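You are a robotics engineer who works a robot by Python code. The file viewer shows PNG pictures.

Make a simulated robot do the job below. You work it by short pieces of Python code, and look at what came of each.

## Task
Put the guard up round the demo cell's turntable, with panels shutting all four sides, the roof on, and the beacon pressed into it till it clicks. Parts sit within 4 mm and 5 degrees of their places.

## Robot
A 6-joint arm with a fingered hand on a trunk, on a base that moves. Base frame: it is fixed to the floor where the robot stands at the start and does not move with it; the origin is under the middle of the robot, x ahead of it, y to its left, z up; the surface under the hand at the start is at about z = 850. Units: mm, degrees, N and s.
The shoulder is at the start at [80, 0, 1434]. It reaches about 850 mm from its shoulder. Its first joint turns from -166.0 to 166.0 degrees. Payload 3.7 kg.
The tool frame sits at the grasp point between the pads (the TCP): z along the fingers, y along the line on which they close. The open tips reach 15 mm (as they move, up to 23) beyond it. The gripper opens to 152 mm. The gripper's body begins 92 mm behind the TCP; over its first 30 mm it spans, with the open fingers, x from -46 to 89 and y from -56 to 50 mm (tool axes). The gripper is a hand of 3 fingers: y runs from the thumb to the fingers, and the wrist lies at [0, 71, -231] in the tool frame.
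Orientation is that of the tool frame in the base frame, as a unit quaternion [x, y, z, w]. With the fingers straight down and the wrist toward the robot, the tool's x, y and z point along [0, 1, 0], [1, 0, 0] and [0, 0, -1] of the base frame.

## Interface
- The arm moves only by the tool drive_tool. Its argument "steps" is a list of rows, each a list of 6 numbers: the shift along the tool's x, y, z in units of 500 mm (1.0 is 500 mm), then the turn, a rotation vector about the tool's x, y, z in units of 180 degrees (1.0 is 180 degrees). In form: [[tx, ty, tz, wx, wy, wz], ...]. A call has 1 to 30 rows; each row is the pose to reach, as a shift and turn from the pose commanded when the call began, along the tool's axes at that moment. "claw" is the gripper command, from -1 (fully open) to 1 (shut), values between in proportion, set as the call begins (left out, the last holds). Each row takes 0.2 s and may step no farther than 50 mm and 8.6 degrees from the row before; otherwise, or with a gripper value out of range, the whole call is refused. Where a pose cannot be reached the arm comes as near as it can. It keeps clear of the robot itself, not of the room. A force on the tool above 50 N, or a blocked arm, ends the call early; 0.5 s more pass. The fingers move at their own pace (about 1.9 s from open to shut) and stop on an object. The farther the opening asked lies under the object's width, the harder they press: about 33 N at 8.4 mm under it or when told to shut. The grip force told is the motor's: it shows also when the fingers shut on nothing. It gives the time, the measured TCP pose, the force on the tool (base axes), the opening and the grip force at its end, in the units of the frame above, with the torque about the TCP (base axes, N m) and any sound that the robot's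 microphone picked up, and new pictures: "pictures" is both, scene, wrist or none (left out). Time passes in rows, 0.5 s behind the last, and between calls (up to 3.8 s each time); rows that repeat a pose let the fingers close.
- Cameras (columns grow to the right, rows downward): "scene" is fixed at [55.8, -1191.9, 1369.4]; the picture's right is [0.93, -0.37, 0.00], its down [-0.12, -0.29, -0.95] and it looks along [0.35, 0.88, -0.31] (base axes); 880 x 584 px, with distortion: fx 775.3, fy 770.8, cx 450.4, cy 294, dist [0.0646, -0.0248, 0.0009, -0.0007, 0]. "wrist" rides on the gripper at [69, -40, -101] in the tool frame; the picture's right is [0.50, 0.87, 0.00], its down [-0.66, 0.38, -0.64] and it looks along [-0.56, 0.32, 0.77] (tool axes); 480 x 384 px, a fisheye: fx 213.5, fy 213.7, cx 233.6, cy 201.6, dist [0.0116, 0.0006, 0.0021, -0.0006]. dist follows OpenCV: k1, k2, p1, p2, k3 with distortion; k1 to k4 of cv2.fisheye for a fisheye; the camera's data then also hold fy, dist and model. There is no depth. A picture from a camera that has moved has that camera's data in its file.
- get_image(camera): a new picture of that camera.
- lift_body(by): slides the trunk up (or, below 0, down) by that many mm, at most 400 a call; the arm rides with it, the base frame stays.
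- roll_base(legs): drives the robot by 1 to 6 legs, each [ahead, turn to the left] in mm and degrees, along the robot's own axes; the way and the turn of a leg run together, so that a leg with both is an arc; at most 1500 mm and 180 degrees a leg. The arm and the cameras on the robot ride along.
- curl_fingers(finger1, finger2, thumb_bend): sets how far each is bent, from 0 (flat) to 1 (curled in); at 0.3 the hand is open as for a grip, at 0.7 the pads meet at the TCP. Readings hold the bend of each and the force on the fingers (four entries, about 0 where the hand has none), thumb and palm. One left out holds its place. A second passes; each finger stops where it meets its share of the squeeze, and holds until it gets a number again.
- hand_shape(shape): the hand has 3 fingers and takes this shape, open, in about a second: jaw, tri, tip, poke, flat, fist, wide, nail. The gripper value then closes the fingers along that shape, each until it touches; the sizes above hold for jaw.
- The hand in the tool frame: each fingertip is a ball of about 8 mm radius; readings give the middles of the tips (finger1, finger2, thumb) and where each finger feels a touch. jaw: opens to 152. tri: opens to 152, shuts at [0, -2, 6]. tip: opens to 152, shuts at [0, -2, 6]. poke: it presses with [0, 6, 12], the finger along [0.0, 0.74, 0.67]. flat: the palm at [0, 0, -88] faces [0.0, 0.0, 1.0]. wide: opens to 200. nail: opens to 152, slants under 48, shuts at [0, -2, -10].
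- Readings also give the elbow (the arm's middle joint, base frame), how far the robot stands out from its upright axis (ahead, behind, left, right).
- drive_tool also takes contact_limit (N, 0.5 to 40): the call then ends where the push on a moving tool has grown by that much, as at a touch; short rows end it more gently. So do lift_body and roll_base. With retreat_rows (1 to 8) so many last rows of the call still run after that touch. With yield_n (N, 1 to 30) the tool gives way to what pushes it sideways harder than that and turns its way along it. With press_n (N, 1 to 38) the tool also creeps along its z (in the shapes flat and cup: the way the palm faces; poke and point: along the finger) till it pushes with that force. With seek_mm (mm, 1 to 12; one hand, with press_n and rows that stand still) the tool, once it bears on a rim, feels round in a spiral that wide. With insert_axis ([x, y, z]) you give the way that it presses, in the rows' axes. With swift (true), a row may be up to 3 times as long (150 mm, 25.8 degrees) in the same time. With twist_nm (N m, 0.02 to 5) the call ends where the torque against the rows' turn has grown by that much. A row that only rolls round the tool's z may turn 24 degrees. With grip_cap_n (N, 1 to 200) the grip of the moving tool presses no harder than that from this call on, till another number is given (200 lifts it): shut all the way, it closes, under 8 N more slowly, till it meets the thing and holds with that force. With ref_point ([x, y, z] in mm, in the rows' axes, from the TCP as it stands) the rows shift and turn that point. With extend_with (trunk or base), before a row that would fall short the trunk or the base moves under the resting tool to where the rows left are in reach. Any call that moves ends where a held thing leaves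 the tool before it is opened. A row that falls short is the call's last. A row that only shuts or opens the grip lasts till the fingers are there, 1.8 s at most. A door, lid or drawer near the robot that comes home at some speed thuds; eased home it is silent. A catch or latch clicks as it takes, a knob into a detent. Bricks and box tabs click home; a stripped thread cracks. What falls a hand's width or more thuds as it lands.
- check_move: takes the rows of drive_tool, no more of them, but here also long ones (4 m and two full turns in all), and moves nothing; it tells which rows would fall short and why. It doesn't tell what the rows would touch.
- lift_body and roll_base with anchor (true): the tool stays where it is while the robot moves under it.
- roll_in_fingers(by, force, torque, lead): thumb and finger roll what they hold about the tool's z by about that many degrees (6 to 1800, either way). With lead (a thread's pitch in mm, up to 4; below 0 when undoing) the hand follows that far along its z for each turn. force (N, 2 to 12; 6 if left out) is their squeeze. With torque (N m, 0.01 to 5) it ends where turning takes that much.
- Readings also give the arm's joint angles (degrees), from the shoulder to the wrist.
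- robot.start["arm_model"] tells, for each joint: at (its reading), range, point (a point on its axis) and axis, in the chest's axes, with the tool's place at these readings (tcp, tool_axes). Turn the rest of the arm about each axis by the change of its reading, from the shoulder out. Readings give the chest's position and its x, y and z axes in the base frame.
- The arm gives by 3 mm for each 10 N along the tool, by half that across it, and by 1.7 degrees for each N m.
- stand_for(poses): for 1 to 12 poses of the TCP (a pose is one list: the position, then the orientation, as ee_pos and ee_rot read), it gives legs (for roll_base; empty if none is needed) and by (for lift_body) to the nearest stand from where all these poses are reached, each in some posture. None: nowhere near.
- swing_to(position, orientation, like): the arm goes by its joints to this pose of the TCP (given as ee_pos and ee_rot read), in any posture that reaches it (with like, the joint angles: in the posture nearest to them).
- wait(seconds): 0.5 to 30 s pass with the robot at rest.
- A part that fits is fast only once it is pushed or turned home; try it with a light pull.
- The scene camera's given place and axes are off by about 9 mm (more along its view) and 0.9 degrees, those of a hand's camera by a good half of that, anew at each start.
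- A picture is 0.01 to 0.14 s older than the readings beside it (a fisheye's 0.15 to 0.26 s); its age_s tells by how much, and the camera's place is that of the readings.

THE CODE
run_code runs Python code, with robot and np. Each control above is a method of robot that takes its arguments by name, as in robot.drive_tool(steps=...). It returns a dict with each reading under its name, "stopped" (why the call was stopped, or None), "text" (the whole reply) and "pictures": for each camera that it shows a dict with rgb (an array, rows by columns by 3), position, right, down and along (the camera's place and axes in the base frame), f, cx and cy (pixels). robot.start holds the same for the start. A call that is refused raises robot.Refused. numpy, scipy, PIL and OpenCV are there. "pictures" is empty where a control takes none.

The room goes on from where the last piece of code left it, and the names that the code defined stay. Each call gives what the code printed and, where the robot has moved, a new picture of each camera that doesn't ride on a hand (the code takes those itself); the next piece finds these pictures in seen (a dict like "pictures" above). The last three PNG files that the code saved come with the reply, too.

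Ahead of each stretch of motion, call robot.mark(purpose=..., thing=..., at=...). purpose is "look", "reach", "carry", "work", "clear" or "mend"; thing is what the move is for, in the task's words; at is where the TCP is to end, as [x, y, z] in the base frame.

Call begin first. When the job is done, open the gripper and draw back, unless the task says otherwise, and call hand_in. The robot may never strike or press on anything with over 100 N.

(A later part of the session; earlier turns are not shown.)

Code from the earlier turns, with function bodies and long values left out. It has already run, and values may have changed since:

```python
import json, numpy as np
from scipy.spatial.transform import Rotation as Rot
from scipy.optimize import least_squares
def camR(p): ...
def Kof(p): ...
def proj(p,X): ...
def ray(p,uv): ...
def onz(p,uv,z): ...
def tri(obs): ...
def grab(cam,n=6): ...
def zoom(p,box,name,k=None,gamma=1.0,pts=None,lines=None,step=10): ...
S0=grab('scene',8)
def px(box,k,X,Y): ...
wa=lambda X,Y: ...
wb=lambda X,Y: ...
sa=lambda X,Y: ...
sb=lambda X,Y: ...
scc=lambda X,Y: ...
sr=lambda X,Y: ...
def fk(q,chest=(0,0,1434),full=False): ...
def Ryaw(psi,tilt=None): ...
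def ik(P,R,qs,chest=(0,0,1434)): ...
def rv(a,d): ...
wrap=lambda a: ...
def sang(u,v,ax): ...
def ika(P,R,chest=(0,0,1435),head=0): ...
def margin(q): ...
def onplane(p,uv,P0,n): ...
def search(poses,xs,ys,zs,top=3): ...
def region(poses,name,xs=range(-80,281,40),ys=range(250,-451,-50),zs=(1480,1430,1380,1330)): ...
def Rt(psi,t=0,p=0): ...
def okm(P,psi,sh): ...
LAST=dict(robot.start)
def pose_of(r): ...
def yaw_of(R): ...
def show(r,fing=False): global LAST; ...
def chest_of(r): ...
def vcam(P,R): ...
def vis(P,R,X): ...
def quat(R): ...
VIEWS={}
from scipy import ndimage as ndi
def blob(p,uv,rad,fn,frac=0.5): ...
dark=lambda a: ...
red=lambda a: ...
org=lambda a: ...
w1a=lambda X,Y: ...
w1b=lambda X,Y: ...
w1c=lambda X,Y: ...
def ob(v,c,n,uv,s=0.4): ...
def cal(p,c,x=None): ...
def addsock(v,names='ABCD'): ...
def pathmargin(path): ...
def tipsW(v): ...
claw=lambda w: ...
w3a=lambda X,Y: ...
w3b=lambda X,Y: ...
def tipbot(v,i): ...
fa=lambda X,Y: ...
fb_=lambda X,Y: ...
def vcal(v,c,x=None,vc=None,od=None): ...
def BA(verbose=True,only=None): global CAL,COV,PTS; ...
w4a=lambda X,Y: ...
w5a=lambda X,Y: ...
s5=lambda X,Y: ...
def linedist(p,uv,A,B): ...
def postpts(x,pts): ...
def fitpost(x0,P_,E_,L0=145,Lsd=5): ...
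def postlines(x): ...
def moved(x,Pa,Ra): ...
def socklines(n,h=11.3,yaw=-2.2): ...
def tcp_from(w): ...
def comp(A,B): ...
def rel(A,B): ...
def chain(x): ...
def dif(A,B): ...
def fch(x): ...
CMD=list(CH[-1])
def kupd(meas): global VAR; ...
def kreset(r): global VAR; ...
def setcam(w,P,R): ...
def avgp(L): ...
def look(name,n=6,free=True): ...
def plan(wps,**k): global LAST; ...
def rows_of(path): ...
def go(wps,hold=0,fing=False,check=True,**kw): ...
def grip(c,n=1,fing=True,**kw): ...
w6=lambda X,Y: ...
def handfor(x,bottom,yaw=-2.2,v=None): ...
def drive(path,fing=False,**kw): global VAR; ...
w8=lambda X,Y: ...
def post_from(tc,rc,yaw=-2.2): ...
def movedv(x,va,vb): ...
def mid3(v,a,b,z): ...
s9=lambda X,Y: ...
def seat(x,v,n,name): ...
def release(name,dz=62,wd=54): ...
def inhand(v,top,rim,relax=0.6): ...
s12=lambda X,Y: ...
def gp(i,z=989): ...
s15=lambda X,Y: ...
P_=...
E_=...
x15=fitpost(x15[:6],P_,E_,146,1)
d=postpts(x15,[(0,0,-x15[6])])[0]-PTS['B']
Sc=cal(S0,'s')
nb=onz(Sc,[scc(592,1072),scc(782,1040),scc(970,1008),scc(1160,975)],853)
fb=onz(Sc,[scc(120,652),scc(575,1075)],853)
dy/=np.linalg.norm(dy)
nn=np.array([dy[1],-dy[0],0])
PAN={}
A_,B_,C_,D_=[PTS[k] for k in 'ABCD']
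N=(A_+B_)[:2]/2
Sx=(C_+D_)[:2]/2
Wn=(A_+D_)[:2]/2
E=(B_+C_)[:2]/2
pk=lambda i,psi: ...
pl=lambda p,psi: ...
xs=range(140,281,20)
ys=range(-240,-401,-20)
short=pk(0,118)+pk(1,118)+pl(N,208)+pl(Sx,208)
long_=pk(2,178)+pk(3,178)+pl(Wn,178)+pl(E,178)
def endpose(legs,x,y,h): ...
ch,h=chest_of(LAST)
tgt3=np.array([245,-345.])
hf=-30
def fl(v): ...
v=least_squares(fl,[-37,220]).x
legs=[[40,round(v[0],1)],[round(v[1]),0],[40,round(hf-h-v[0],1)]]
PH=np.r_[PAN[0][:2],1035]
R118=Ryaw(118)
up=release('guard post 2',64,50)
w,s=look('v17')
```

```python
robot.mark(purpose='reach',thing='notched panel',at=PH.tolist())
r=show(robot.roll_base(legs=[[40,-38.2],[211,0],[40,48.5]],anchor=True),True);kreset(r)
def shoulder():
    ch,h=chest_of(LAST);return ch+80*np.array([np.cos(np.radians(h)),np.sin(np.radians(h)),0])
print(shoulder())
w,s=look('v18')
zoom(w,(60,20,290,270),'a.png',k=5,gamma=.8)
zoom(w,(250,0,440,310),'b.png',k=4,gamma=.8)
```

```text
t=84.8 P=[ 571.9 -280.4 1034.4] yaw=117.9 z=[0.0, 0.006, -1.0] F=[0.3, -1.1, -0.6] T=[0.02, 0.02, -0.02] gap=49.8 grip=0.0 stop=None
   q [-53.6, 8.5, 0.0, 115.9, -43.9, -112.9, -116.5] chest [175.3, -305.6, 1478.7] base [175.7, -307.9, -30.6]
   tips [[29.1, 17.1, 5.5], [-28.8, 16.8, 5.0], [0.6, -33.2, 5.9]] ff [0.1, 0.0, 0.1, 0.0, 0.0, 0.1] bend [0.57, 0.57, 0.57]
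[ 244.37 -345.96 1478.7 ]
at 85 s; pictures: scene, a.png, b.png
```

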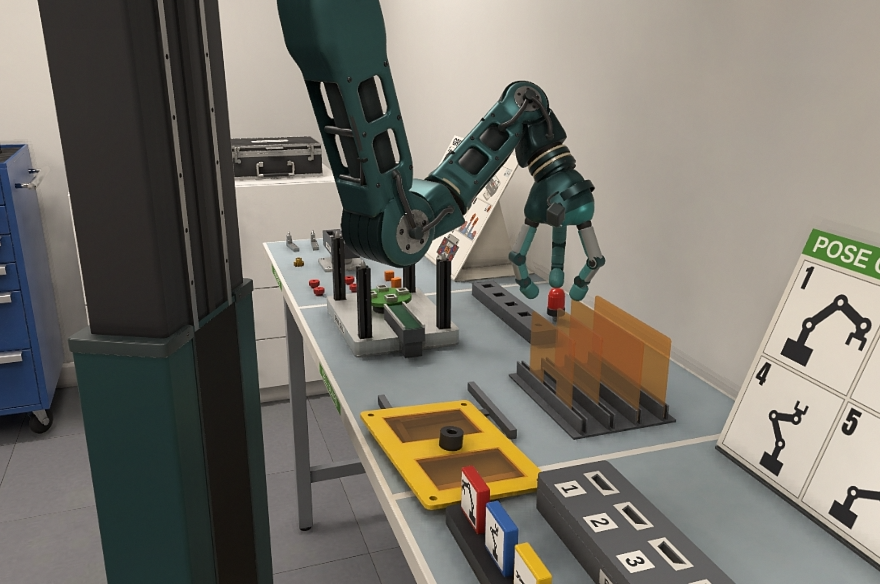

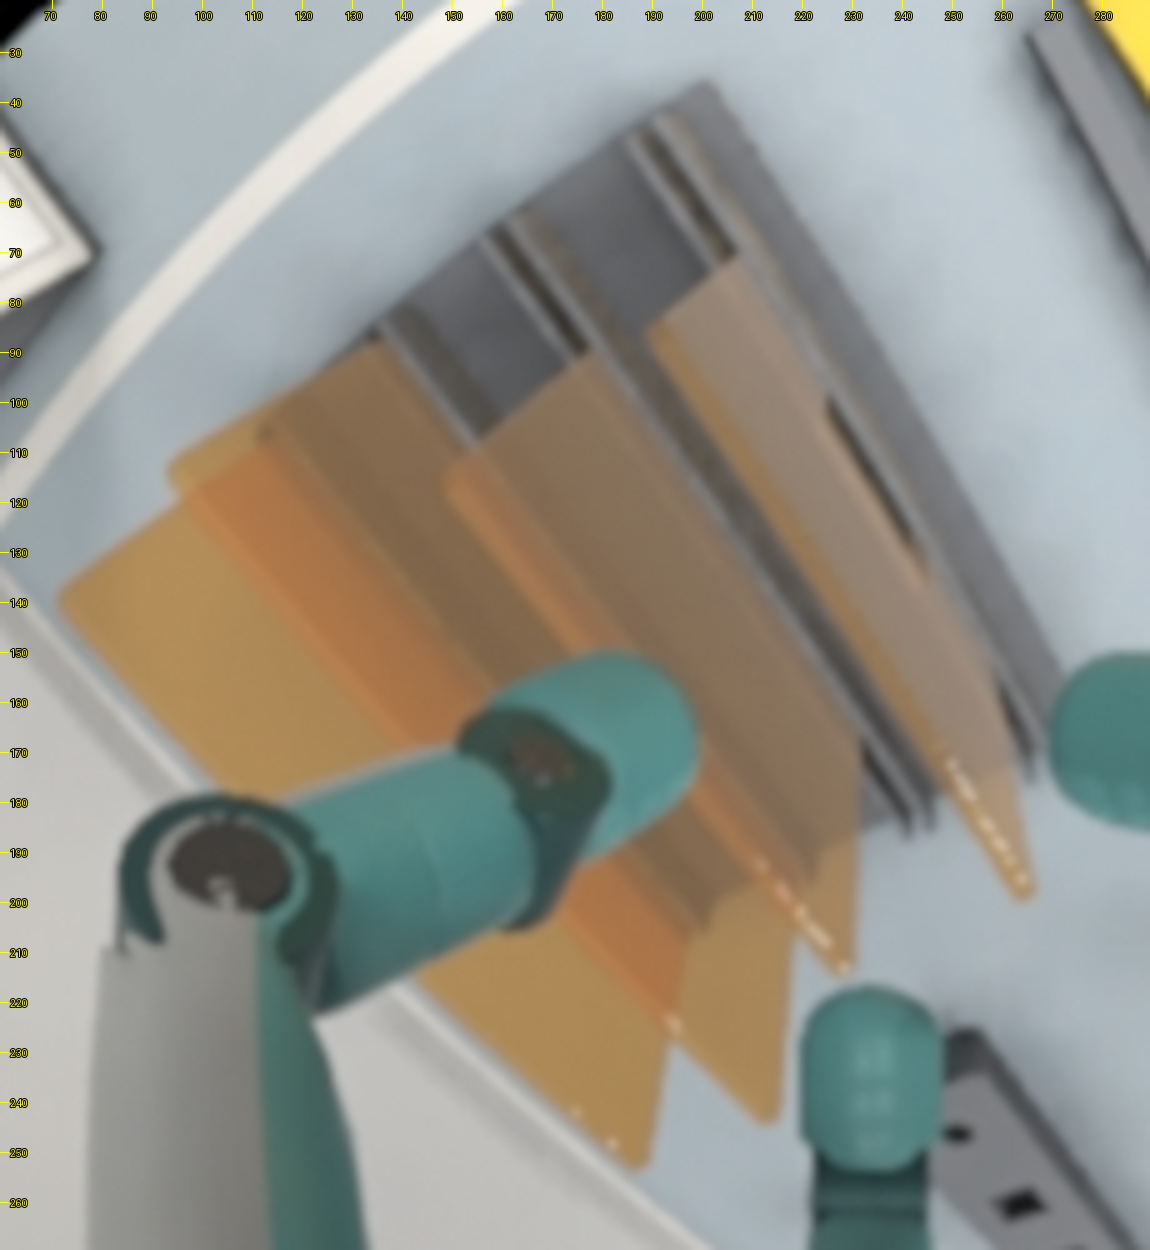

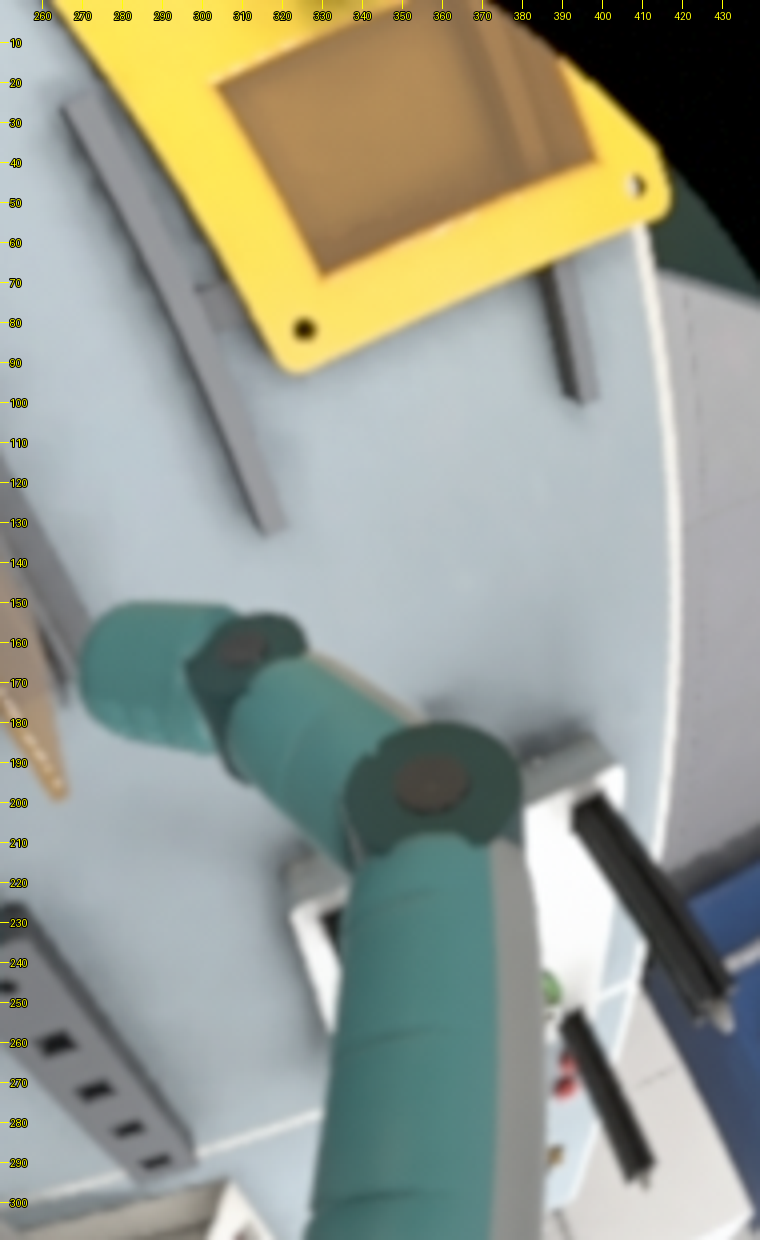

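```python
wA=lambda X,Y:px((60,20),5,X,Y);wB=lambda X,Y:px((250,0),4,X,Y)
for i,(sN,sS,wS,wN) in enumerate([((223,203),(527,425),(643,328),(1025,908)),((400,190),(718,398),(440,473),(850,985)),((500,120),(1010,452),(160,465),(772,1132)),((668,103),(1200,410),(52,597),(645,1178))]):
    ob('v0','s',f'q{i}N',scc(*sN),.6);ob('v0','s',f'q{i}S',scc(*sS),.6);ob('v18','w',f'q{i}N',wA(*wN),.8);ob('v18','w',f'q{i}S',wA(*wS),.8)
ob('v18','w','rackSW',wA(707,78),.6);ob('v0','s','rackSW',scc(518,1108),.5)
ob('v18','w','rNE',wB(304,329),.3);ob('v0','s','rNE',sr(683,206),.3);ob('v18','w','rNW',wB(636,186),.5);ob('v0','s','rNW',sr(125,270),.3)
ob('v18','w','wNE',wB(320,280),.5);ob('v0','s','wNE',sr(661,233),.4);ob('v18','w','wNW',wB(602,160),.5);ob('v0','s','wNW',sr(190,286),.4);ob('v18','w','wSE',wB(213,85),.5);ob('v0','s','wSE',sr(803,373),.4)
ob('v18','w','hole',wA(958,1134),.4)
ob('v18','w','railN',wB(274,530),.6);ob('v0','s','railN',sr(725,72),.5);ob('v18','w','railW',wB(589,403),.6);ob('v0','s','railW',sr(187,149),.5)
BA(only=lambda n:n[0] in 'qrwABCD')
for i in range(4):
    a,b=PTS[f'q{i}N'],PTS[f'q{i}S'];print(i,(a+b)/2,np.linalg.norm(a-b),np.degrees(np.arctan2(-(a-b)[0],(a-b)[1])))
```

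```text
cal [ 0.54 -1.96 -1.87  0.14  0.2   0.35  0.18  5.37  4.97  0.19  0.11  0.3 ] 
sd  [0.6  0.69 0.69 0.11 0.11 0.1  2.79 2.62 2.58 0.1  0.11 0.09]
v0 [-0.07 -0.12  0.28 -0.04  0.01 -0.05]
v1 [ 0.16  0.37 -0.43  0.02 -0.09 -0.01]
v11 [ 0.19  0.07 -0.11 -0.01 -0.06 -0.06]
v12 [-0.48 -0.73  0.07 -0.07  0.08  0.15]
v18 [-0.32  0.12 -0.02 -0.03  0.04  0.19]
v2 [ 0.06  0.07  0.08  0.07 -0.02  0.03]
v3 [-0.39  0.82  0.31  0.05  0.08 -0.18]
v4 [ 0.94 -0.05 -0.37  0.09  0.03  0.05]
v5 [ 0.61 -0.1   0.23 -0.02 -0.18 -0.07]
v7 [ 0.02 -0.23 -0.07 -0.04 -0.   -0.  ]
v8 [-0.22  0.01  0.02 -0.    0.04 -0.01]
v9 [-0.06 -0.2  -0.05 -0.04  0.01  0.  ]
A [382.18 217.27 875.44] +- [0.44 0.44 0.79]
B [522.49 212.1  875.43] +- [0.4  0.42 0.79]
C [514.71   1.81 875.45] +- [0.44 0.46 0.79]
D [374.43   6.96 875.44] +- [0.52 0.48 0.79]
q0N [ 573.45 -218.66  974.97] +- [1.31 2.07 1.82]
q0S [ 570.93 -347.11  972.67] +- [0.9  0.9  1.45]
q1N [ 616.01 -217.44  972.53] +- [1.53 2.23 1.92]
q1S [ 612.27 -348.57  972.9 ] +- [1.07 0.95 1.46]
q2N [ 659.02 -185.47  973.5 ] +- [2.32 3.27 2.25]
q2S [ 655.06 -385.19  969.94] +- [1.24 1.02 1.44]
q3N [ 702.31 -184.84  972.18] +- [2.67 3.32 2.22]
q3S [ 696.67 -385.97  972.38] +- [1.37 1.08 1.41]
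r1 [366.21 333.33 859.23] +- [0.85 0.8  1.49]
r2 [441.59 330.6  859.45] +- [0.69 0.73 1.32]
rNE [ 445.15 -262.01  860.11] +- [0.7  0.94 1.29]
rNW [ 305.45 -270.16  873.1 ] +- [0.92 1.24 1.37]
rackSW [ 551.79 -389.6   850.46] +- [0.95 1.02 1.49]
railN [ 482.49 -200.04  862.02] +- [0.86 1.49 1.58]
railW [ 342.49 -194.02  862.26] +- [0.93 1.54 1.52]
wNE [ 433.85 -275.47  861.44] +- [0.8  1.08 1.39]
wNW [ 317.19 -282.22  872.59] +- [0.96 1.21 1.41]
wSE [ 438.41 -346.12  859.67] +- [1.03 1.01 1.41]
big res [('v0', 'w', 'pin1', [1.5, 0.7]), ('v12', 'w', 'nE', [1.3, 0.9]), ('v18', 'w', 'wSE', [-1.0, -0.0])]
0 [ 572.19 -282.89  973.82] 128.49532314680687 -1.1230526289249179
1 [ 614.14 -283.01  972.72] 131.17787424633724 -1.6352713138300057
2 [ 657.04 -285.33  971.72] 199.7870635515214 -1.1363191361531082
3 [ 699.49 -285.4   972.28] 201.21479616163222 -1.6058051191110099
at 85 s; pictures: none, as the robot has not moved
```

```python
PAN={0:np.array([572.3,-281.5,973.]),1:np.array([614.0,-282.7,973.]),2:np.array([656.8,-285.2,973.]),3:np.array([699.4,-285.3,973.])}
RYAW=-1.6
Rg=Ryaw(120+RYAW);g=PAN[0]+[2.8,0,-9]
robot.mark(purpose='reach',thing='notched panel',at=g.tolist())
go([(g+[0,0,35],Rg,0),(g,Rg)],vmax=20,claw=claw(38),fing=True)
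grip(1.0,2,grip_cap_n=9)
w,s=look('v19')
zoom(w,(60,20,330,290),'a.png',k=4,gamma=.8)
zoom(s,(505,250,625,420),'b.png',k=7,gamma=.8)
```

```text
t=86.1 P=[ 574.1 -282.2  964.2] yaw=118.2 z=[-0.003, 0.003, -1.0] F=[0.1, -0.3, 0.5] T=[-0.01, -0.01, -0.01] gap=38.1 grip=0.0 stop=None
   q [-53.1, 4.9, 0.0, 104.3, -40.5, -101.3, -106.7] chest [175.3, -305.5, 1478.7] base [175.7, -307.9, -30.6]
   tips [[23.8, 14.0, 5.6], [-23.3, 14.2, 6.2], [-0.1, -26.8, 5.9]] ff [0.0, 0.0, 0.0, 0.1, 0.0, 0.0] bend [0.6, 0.6, 0.6]
    {"joints allow a turn about the tool's z of": [20.0, -60.0]}
   cmd [ 574.76 -281.74  964.07] 118.3
t=88.0 P=[ 574.3 -282.2  964.3] yaw=118.2 z=[-0.003, 0.003, -1.0] F=[-0.1, 0.2, 0.2] T=[0.01, 0.02, -0.03] gap=4.9 grip=9.4 stop=None
   q [-53.2, 4.8, 0.0, 104.4, -40.6, -101.3, -106.6] chest [175.4, -305.5, 1478.7] base [175.7, -307.9, -30.6]
   tips [[10.2, 6.2, 6.7], [-7.1, 4.5, 5.5], [-1.2, -8.2, 4.4]] ff [10.3, 8.2, 0.0, 0.0, 6.0, 0.0] bend [0.68, 0.7, 0.69]
    {'mean force': [0.07, -0.16, 0.03], 'touch': [[5.1, 2.9, 6.0], [-2.1, 5.2, 5.8], [3.3, -4.1, 4.8]], "joints allow a turn about the tool's z of": [20.0, -60.0]}
   cmd [ 574.63 -281.86  964.13] 118.3
at 88 s; pictures: scene, a.png, b.png
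```

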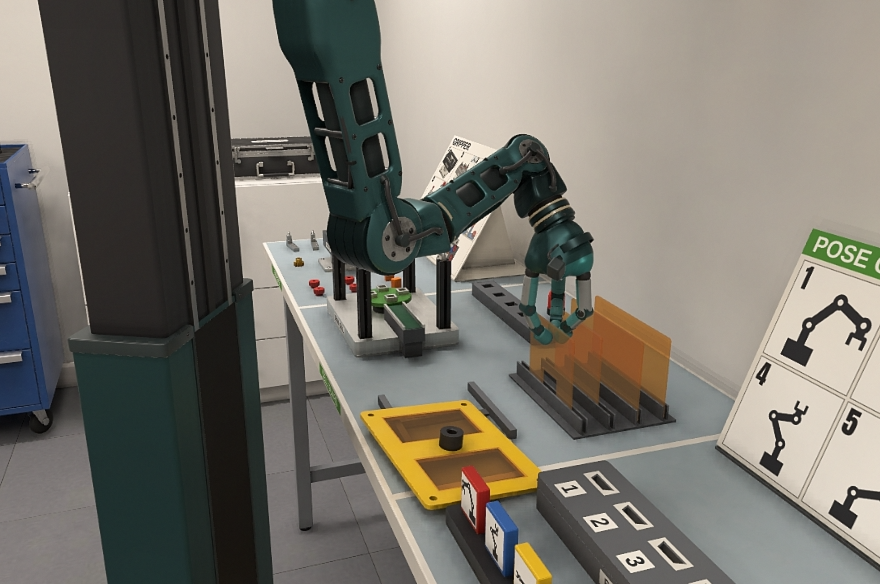

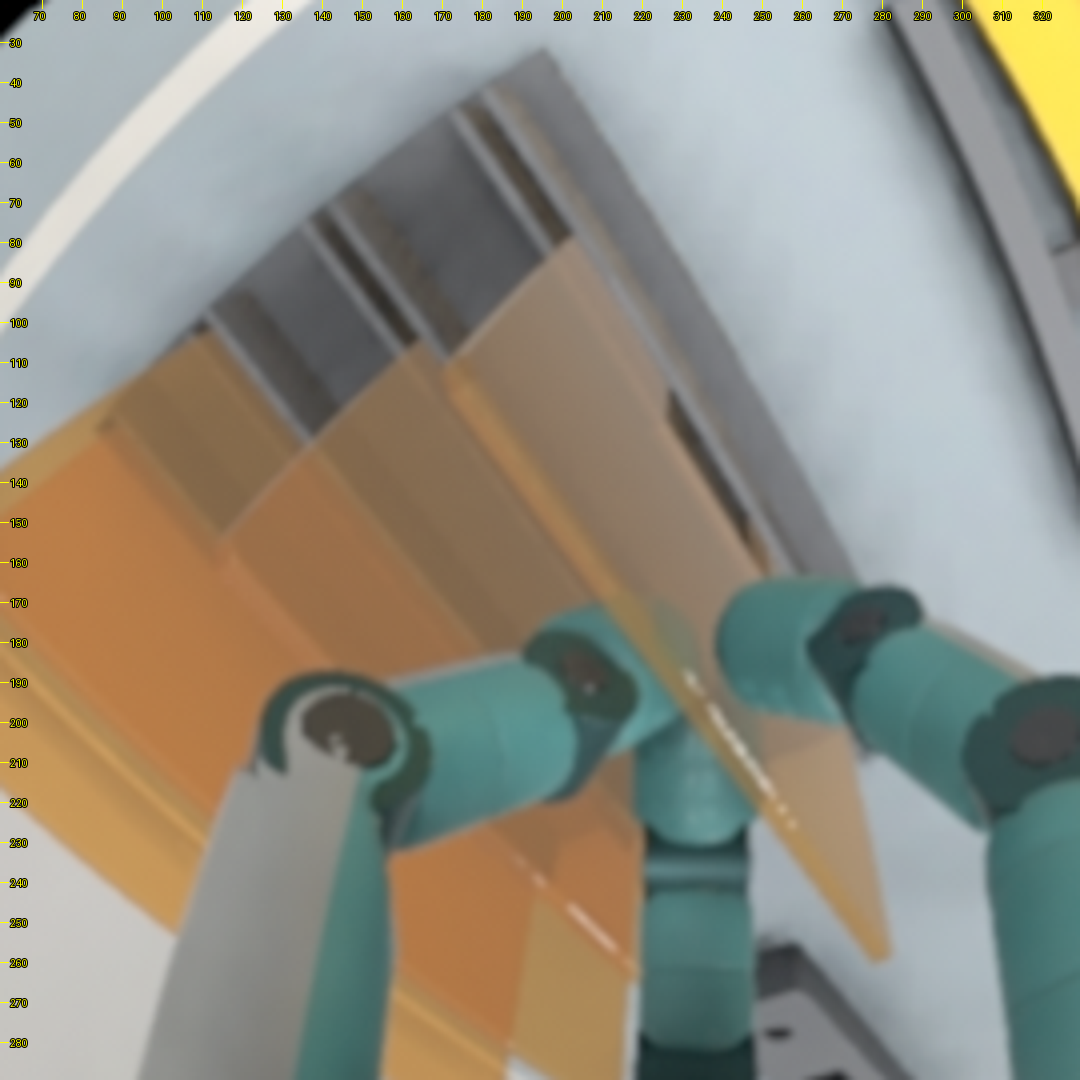

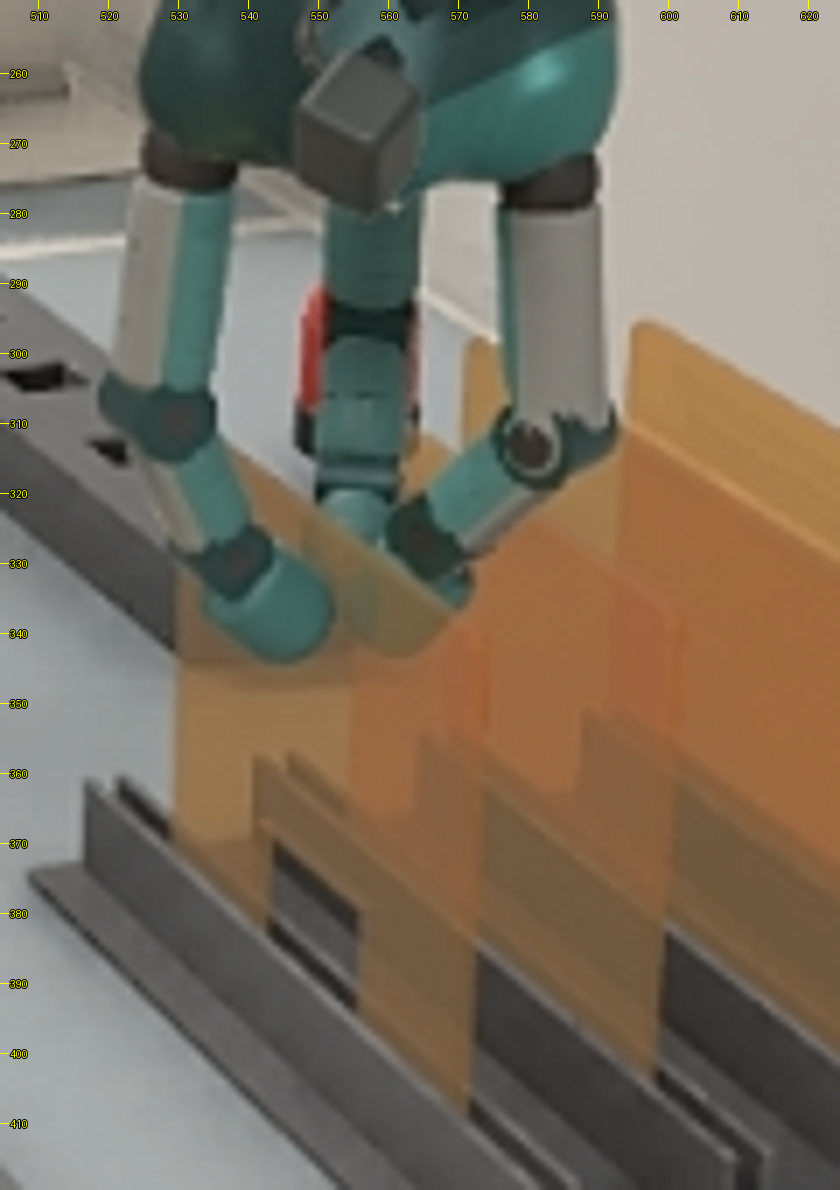

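```python
w19=w;G0=CMD[0].copy()
print('top corners in rack',onz(w,[px((60,20),4,440,367),px((60,20),4,883,970)],973))
robot.mark(purpose='carry',thing='notched panel',at=[*Sx,989])
go([(G0+[0,0,50],CMD[1])],vmax=20,fing=True)
w,s=look('v20')
zoom(w,(60,20,330,290),'a.png',k=4,gamma=.8)
zoom(s,(505,250,625,420),'b.png',k=7,gamma=.8)
```

```text
top corners in rack [[ 569.22 -345.13  973.  ]
 [ 573.64 -213.31  973.  ]]
t=89.2 P=[ 575.4 -280.5 1015. ] yaw=118.4 z=[0.001, 0.002, -1.0] F=[-0.2, -0.7, 0.1] T=[0.03, 0.02, 0.03] gap=3.7 grip=8.9 stop=None
   q [-53.3, 7.5, 0.0, 112.7, -42.6, -109.4, -114.0] chest [175.5, -305.4, 1478.7] base [175.7, -307.9, -30.6]
   tips [[10.2, 6.2, 6.7], [-6.5, 4.1, 6.3], [-0.4, -8.2, 5.1]] ff [10.0, 7.8, 0.0, 0.0, 6.9, 0.0] bend [0.68, 0.7, 0.69]
    {'touch': [[4.5, 2.7, 6.4], [-2.2, 3.6, 6.4], [2.5, -3.7, 5.3]], "joints allow a turn about the tool's z of": [10.0, -60.0]}
   cmd [ 574.9  -281.4  1014.22] 118.3
at 89 s; pictures: scene, a.png, b.png
```

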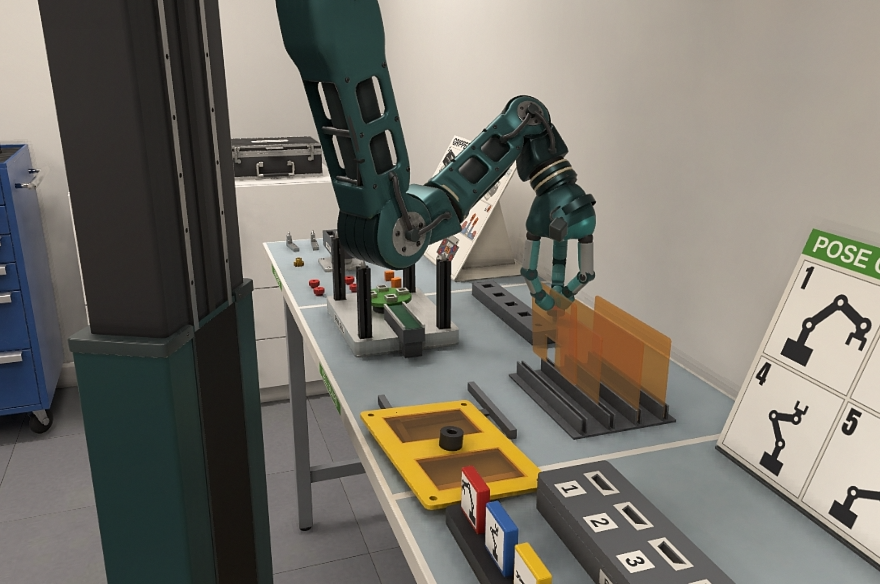

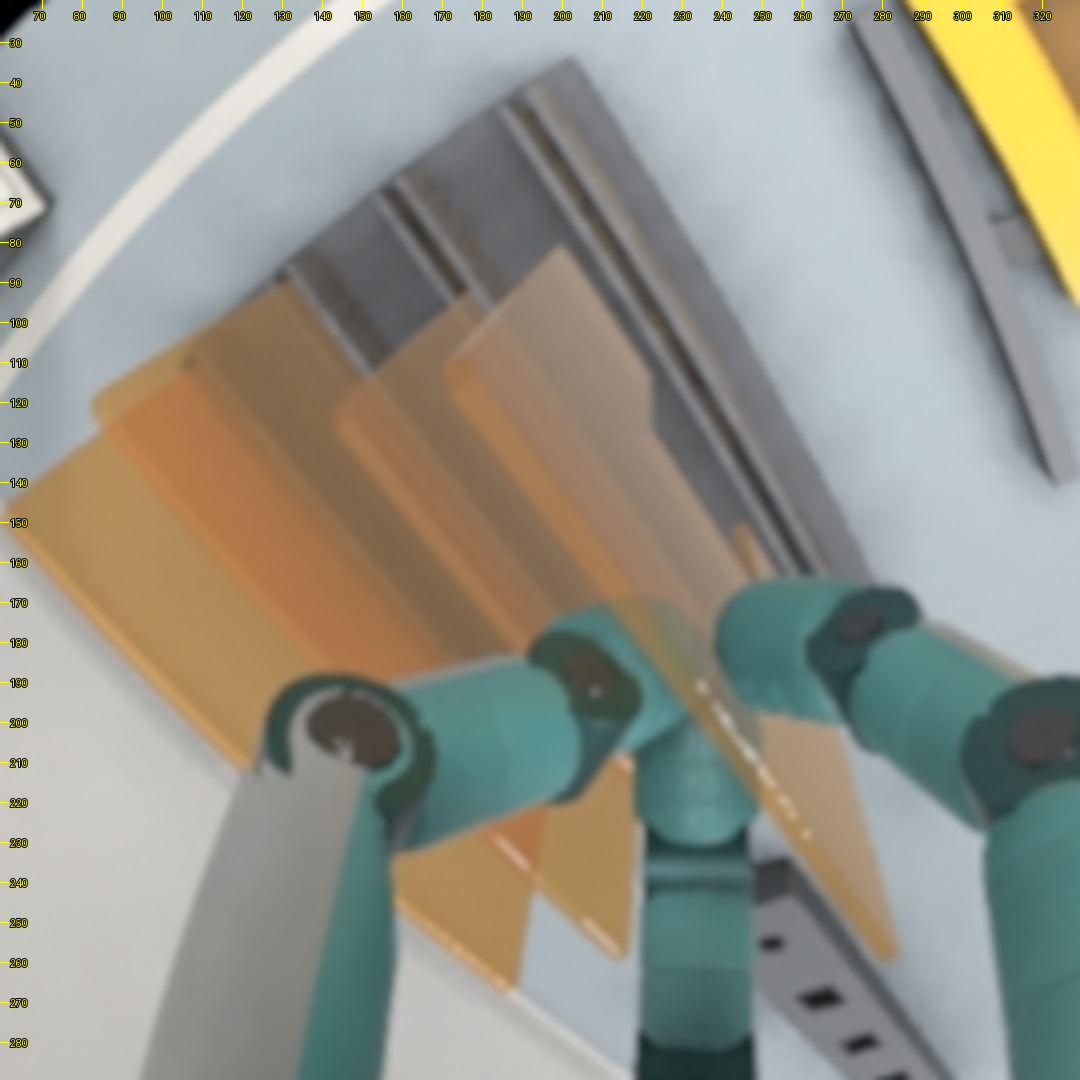

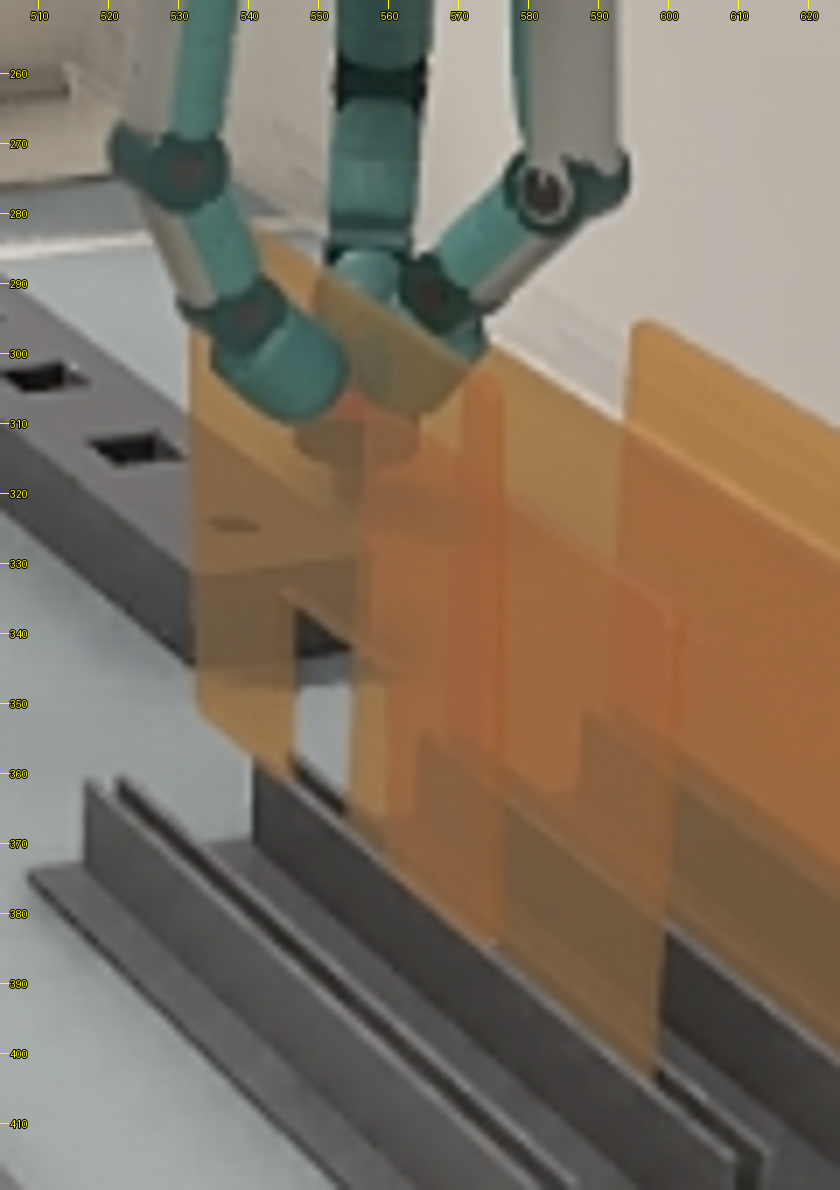

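```python
def prot(x): return Rot.from_rotvec(np.radians(x[3:6])).as_matrix()
def ppts(x,pts): return x[:3]+np.array(pts,float)@prot(x).T
# panel frame: origin top centre, x normal, y along, z up ; x[6]=length, x[7]=height
def pansamples(L,H,notch):
    S=[]
    for u in np.linspace(-L/2+8,L/2-8,22): S.append(('T',u/L,0))
    for u in np.linspace(-L/2+8,L/2-8,22):
        if not(notch and abs(u)<25): S.append(('B',u/L,1))
    for t in np.linspace(.08,.92,14): S+= [('P',.5,t),('M',-.5,t)]
    return S
def panedges(p,x,notch,rng=2.5,minc=.03):
    a=p['rgb'].astype(np.float32)+6;g=np.log(a[...,0]/a[...,2]);L,H=x[6],x[7];out=[]
    c=proj(p,ppts(x,[(0,0,-H/2)]))[0]
    for k,u,t in pansamples(L,H,notch):
        d=np.array([0,1.,0]) if k in'TB' else np.array([0,0,1.]);X=np.array([0,u*L,-t*H])
        q=proj(p,ppts(x,[X,X+d,X+[1.5,0,0],X-[1.5,0,0],X+dict(T=[0,0,-2],B=[0,0,2],P=[0,-2,0],M=[0,2,0])[k]]))
        tv=q[1]-q[0];n=np.array([-tv[1],tv[0]])/np.linalg.norm(tv)
        if n@(q[4]-q[0])<0:n=-n
        sg=1.5 if n@(q[2]-q[0])<0 else -1.5;q0_=q[2] if sg>0 else q[3]
        if not(3<q0_[0]<g.shape[1]-4 and 3<q0_[1]<g.shape[0]-4):continue
        ts=np.arange(-rng-1.5,rng+1.51,.25);tv/=np.linalg.norm(tv)
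        pr=np.mean([ndi.map_coordinates(g,[(q0_[1]+n[1]*ts+tv[1]*o),(q0_[0]+n[0]*ts+tv[0]*o)],order=1) for o in(-1,0,1)],0)
        dg=ndi.gaussian_filter1d(pr,2.5,order=1)*4;dg[:6]=-9;dg[-6:]=-9;j=int(np.argmax(dg))
        if j<=6 or j>=len(ts)-7 or dg[j]<minc:continue
        off=ts[j]+.25*.5*(dg[j-1]-dg[j+1])/(dg[j-1]-2*dg[j]+dg[j+1])
        ins=a[int(round(q0_[1]+n[1]*(off+2))),int(round(q0_[0]+n[0]*(off+2)))];ou=a[int(round(q0_[1]+n[1]*(off-2))),int(round(q0_[0]+n[0]*(off-2)))]
        if ins[0]<ins[2]*1.1 or (ou[1]>ou[0]*1.2): continue
        out.append((k,u,t,sg,n,q0_+n*off))
    return out
def fitpanel(x0,cams,notch=False,rngs=(4,2.5,1.5),Ls=(131.5,.7),Hs=(120,.7),pts=(),prior=(5,5,2,4,4,4),use=None):
    x=np.array(x0,float)
    for rg in rngs:
        Es=[[e for e in panedges(p,x,notch,rg) if use is None or e[0] in use[i]] for i,p in enumerate(cams)]
        def f(y):
            r=[[(y[6]-Ls[0])/Ls[1],(y[7]-Hs[0])/Hs[1]],(y[:3]-x0[:3])/np.array(prior[:3]),np.degrees(Rot.from_matrix(prot(y)@prot(np.array(x0)).T).as_rotvec())/np.array(prior[3:])]
            for p,E_ in zip(cams,Es):
                if not E_:continue
                q=proj(p,ppts(y,[(e[3],e[1]*y[6],-e[2]*y[7]) for e in E_]));r.append(np.einsum('ij,ij->i',q-np.array([e[5] for e in E_]),np.array([e[4] for e in E_]))/(.6 if p['model']=='fisheye' else .5))
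            for p,uv,X in pts:r.append((proj(p,ppts(y,[(0,X[0]*y[6],-X[1]*y[7])]))[0]-uv)/1.)
            return np.concatenate(r)
        s=least_squares(f,x,loss='cauchy');x=s.x
    print('n',[{k:sum(e[0]==k for e in E_) for k in'TBPM'} for E_ in Es],'med res',np.median(np.abs(s.fun[8:])).round(2));print('x',x,'sd',np.sqrt(np.diag(np.linalg.inv(s.jac.T@s.jac))))
    return x
def panlines(x):
    L,H=x[6]/2,x[7];return [ppts(x,[(d,-L,0),(d,L,0),(d,L,-H),(d,-L,-H),(d,-L,0)]) for d in(-1.5,1.5)]
def pdesc(x):
    R=prot(x);return f"yaw {np.degrees(np.arctan2(-R[0,1],R[1,1])):.2f} up {R[:,2].round(3)} bottom ends {ppts(x,[(0,-x[6]/2,-x[7]),(0,x[6]/2,-x[7])]).round(1).tolist()}"
x20=fitpanel(np.r_[571.8,-279.3,1023,0,-2,-2,131.5,120],[w,s],True);print(pdesc(x20))
zoom(w,(140,60,310,280),'a.png',k=5,gamma=.8,lines=panlines(x20))
zoom(s,(505,250,625,420),'b.png',k=7,gamma=.8,lines=panlines(x20))
```

```text
n [{'T': 14, 'B': 2, 'P': 9, 'M': 9}, {'T': 6, 'B': 12, 'P': 11, 'M': 14}] med res 0.44
x [ 570.02 -281.87 1024.51    0.97   -4.26   -0.18  128.11  120.17] sd [0.25 0.97 0.47 0.34 0.22 0.2  1.4  0.58]
yaw -0.15 up [-0.07 -0.02  1.  ] bottom ends [[578.8, -343.9, 903.6], [579.1, -215.8, 905.8]]
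at 89 s; pictures: a.png, b.png
```

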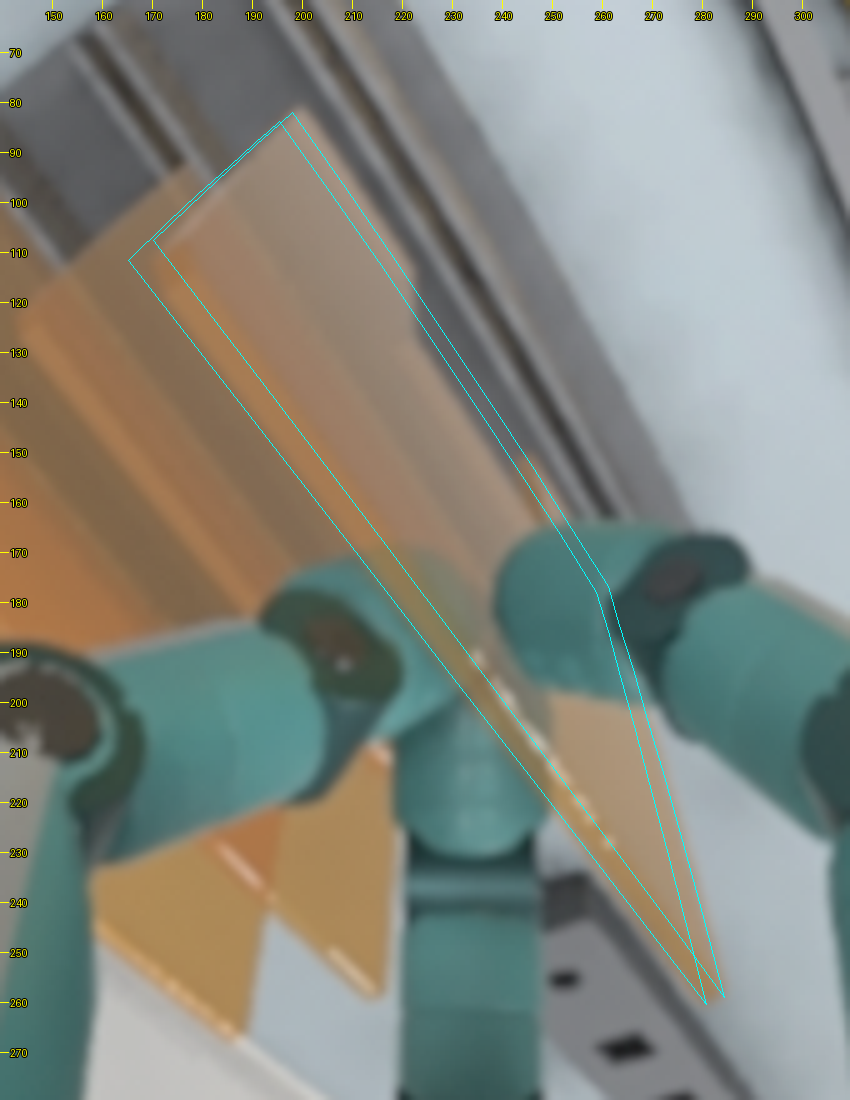

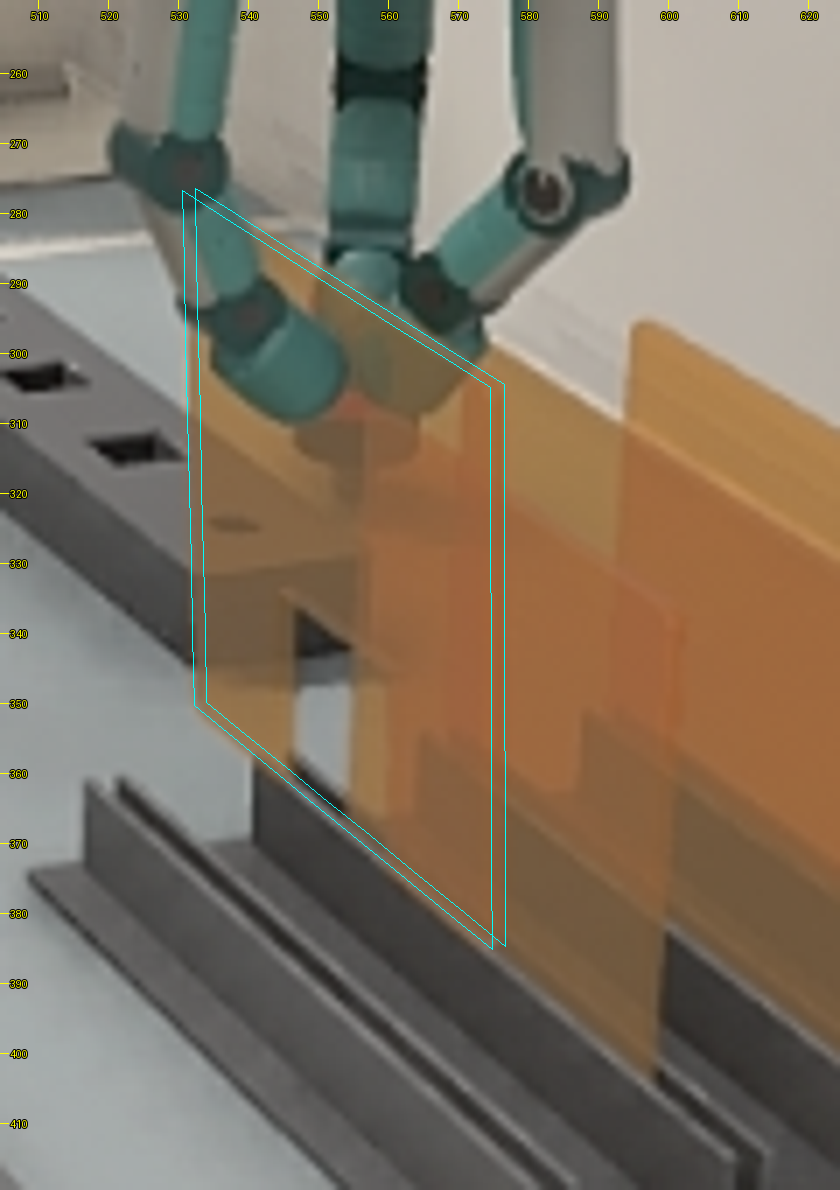

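```python
def handpan(x,v,bottom,yaw,lean=0):
    P,R=VIEWS[v]['P'],VIEWS[v]['R'];b=ppts(x,[(0,0,-x[7])])[0]
    Q=rv(np.array([0,0,1.]),yaw)@rv(np.array([0,1.,0]),lean)@prot(x).T
    return np.array(bottom)+Q@(P-b)+(CMD[0]-P),Q@CMD[1]
def movedp(x,va,vb):
    A,B=VIEWS[va],VIEWS[vb];Q=B['R']@A['R'].T
    return np.r_[B['P']+Q@(x[:3]-A['P']),np.degrees(Rot.from_matrix(Q@prot(x)).as_rotvec()),x[6:]]
A_,B_,C_,D_=[PTS[k] for k in 'ABCD'];N=(A_+B_)[:2]/2;Sx=(C_+D_)[:2]/2;Wn=(A_+D_)[:2]/2;E=(B_+C_)[:2]/2;CEN=(N+Sx)/2;CY=-2.15
x20=np.r_[571.0,-279.6,1023.3,0,-3,-1.6,131.5,120]
Ph,Rh=handpan(x20,'v20',[*Sx,1017],90+CY);print(Ph,yaw_of(Rh),Rh[:,2])
wps=[((570,-262,1060),Ryaw(132),15),((555,-205,1105),Ryaw(160),30),((470,-70,1132),Ryaw(200),30),(Ph,Rh)]
path=plan(wps,vmax=30,wmax=7);print(pathmargin(path));print([p.round().tolist()+[round(yaw_of(R))] for p,R in path])
```

```text
[ 446.08    7.81 1127.93] 207.74642388116197 [-0.   -0.05 -1.  ]
[np.float64(5.0), np.float64(4.0), np.float64(4.0), np.float64(4.0), np.float64(4.0), np.float64(4.0), np.float64(3.0), np.float64(3.0), np.float64(3.0), np.float64(3.0), np.float64(3.0), np.float64(3.0), np.float64(4.0), np.float64(5.0), np.float64(6.0), np.float64(7.0)]
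[[573.0, -275.0, 1028.0, 123], [571.0, -266.0, 1051.0, 129], [568.0, -253.0, 1067.0, 136], [564.0, -239.0, 1078.0, 143], [560.0, -226.0, 1089.0, 150], [555.0, -211.0, 1098.0, 157], [547.0, -193.0, 1107.0, 164], [533.0, -170.0, 1112.0, 170], [518.0, -147.0, 1117.0, 177], [504.0, -123.0, 1121.0, 184], [489.0, -100.0, 1126.0, 191], [476.0, -77.0, 1130.0, 198], [464.0, -51.0, 1131.0, 202], [456.0, -23.0, 1130.0, 205], [449.0, -2.0, 1128.0, 207], [446.0, 8.0, 1128.0, 208]]
at 89 s; pictures: none, as the robot has not moved
```

```python
robot.mark(purpose='carry',thing='notched panel',at=[*Sx,989])
go(wps,vmax=30,wmax=7,fing=True)
w,s=look('v21');x21=movedp(x20,'v20','v21')
def toplines(n,yaw=CY,z=998.7,c=None):
    c=np.r_[PTS[n][:2],z] if c is None else c;Q=rv(np.array([0,0,1.]),yaw);o=[]
    for a in(-1,1):
        for b in(-1,1):o.append(c+np.array([(10*a,10*b,0),(3.2*a,10*b,0),(3.2*a,3.2*b,0),(10*a,3.2*b,0),(10*a,10*b,0)])@Q.T)
    return o
zoom(w,(0,0,480,384),'a.png',k=3,step=20,lines=panlines(x21)+toplines('C')+toplines('D'))
zoom(s,(340,160,470,350),'b.png',k=6,gamma=.8,lines=panlines(x21)+toplines('C')+toplines('D'))
zoom(w,(150,40,320,290),'c.png',k=5,gamma=.7)
```

```text
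t=93.0 P=[ 445.6    7.6 1126.8] yaw=207.6 z=[-0.007, -0.059, -0.998] F=[0.0, -0.4, -0.1] T=[0.01, -0.01, -0.02] gap=3.7 grip=9.1 stop=None
   q [-97.6, 23.5, 0.0, 117.0, -26.5, -108.5, -157.2] chest [175.4, -305.4, 1478.7] base [175.7, -307.9, -30.6]
   tips [[10.2, 6.2, 6.7], [-6.5, 4.1, 6.3], [-0.4, -8.2, 5.1]] ff [9.7, 8.1, 0.1, 0.1, 7.4, 0.1] bend [0.68, 0.7, 0.69]
    {'touch': [[5.1, 2.6, 6.3], [-2.0, 3.9, 6.3], [1.6, -4.4, 5.1]], "joints allow a turn about the tool's z of": [20.0, -20.0]}
   cmd [ 446.01    7.78 1127.75] 207.7
at 93 s; pictures: scene, a.png, b.png, c.png
```

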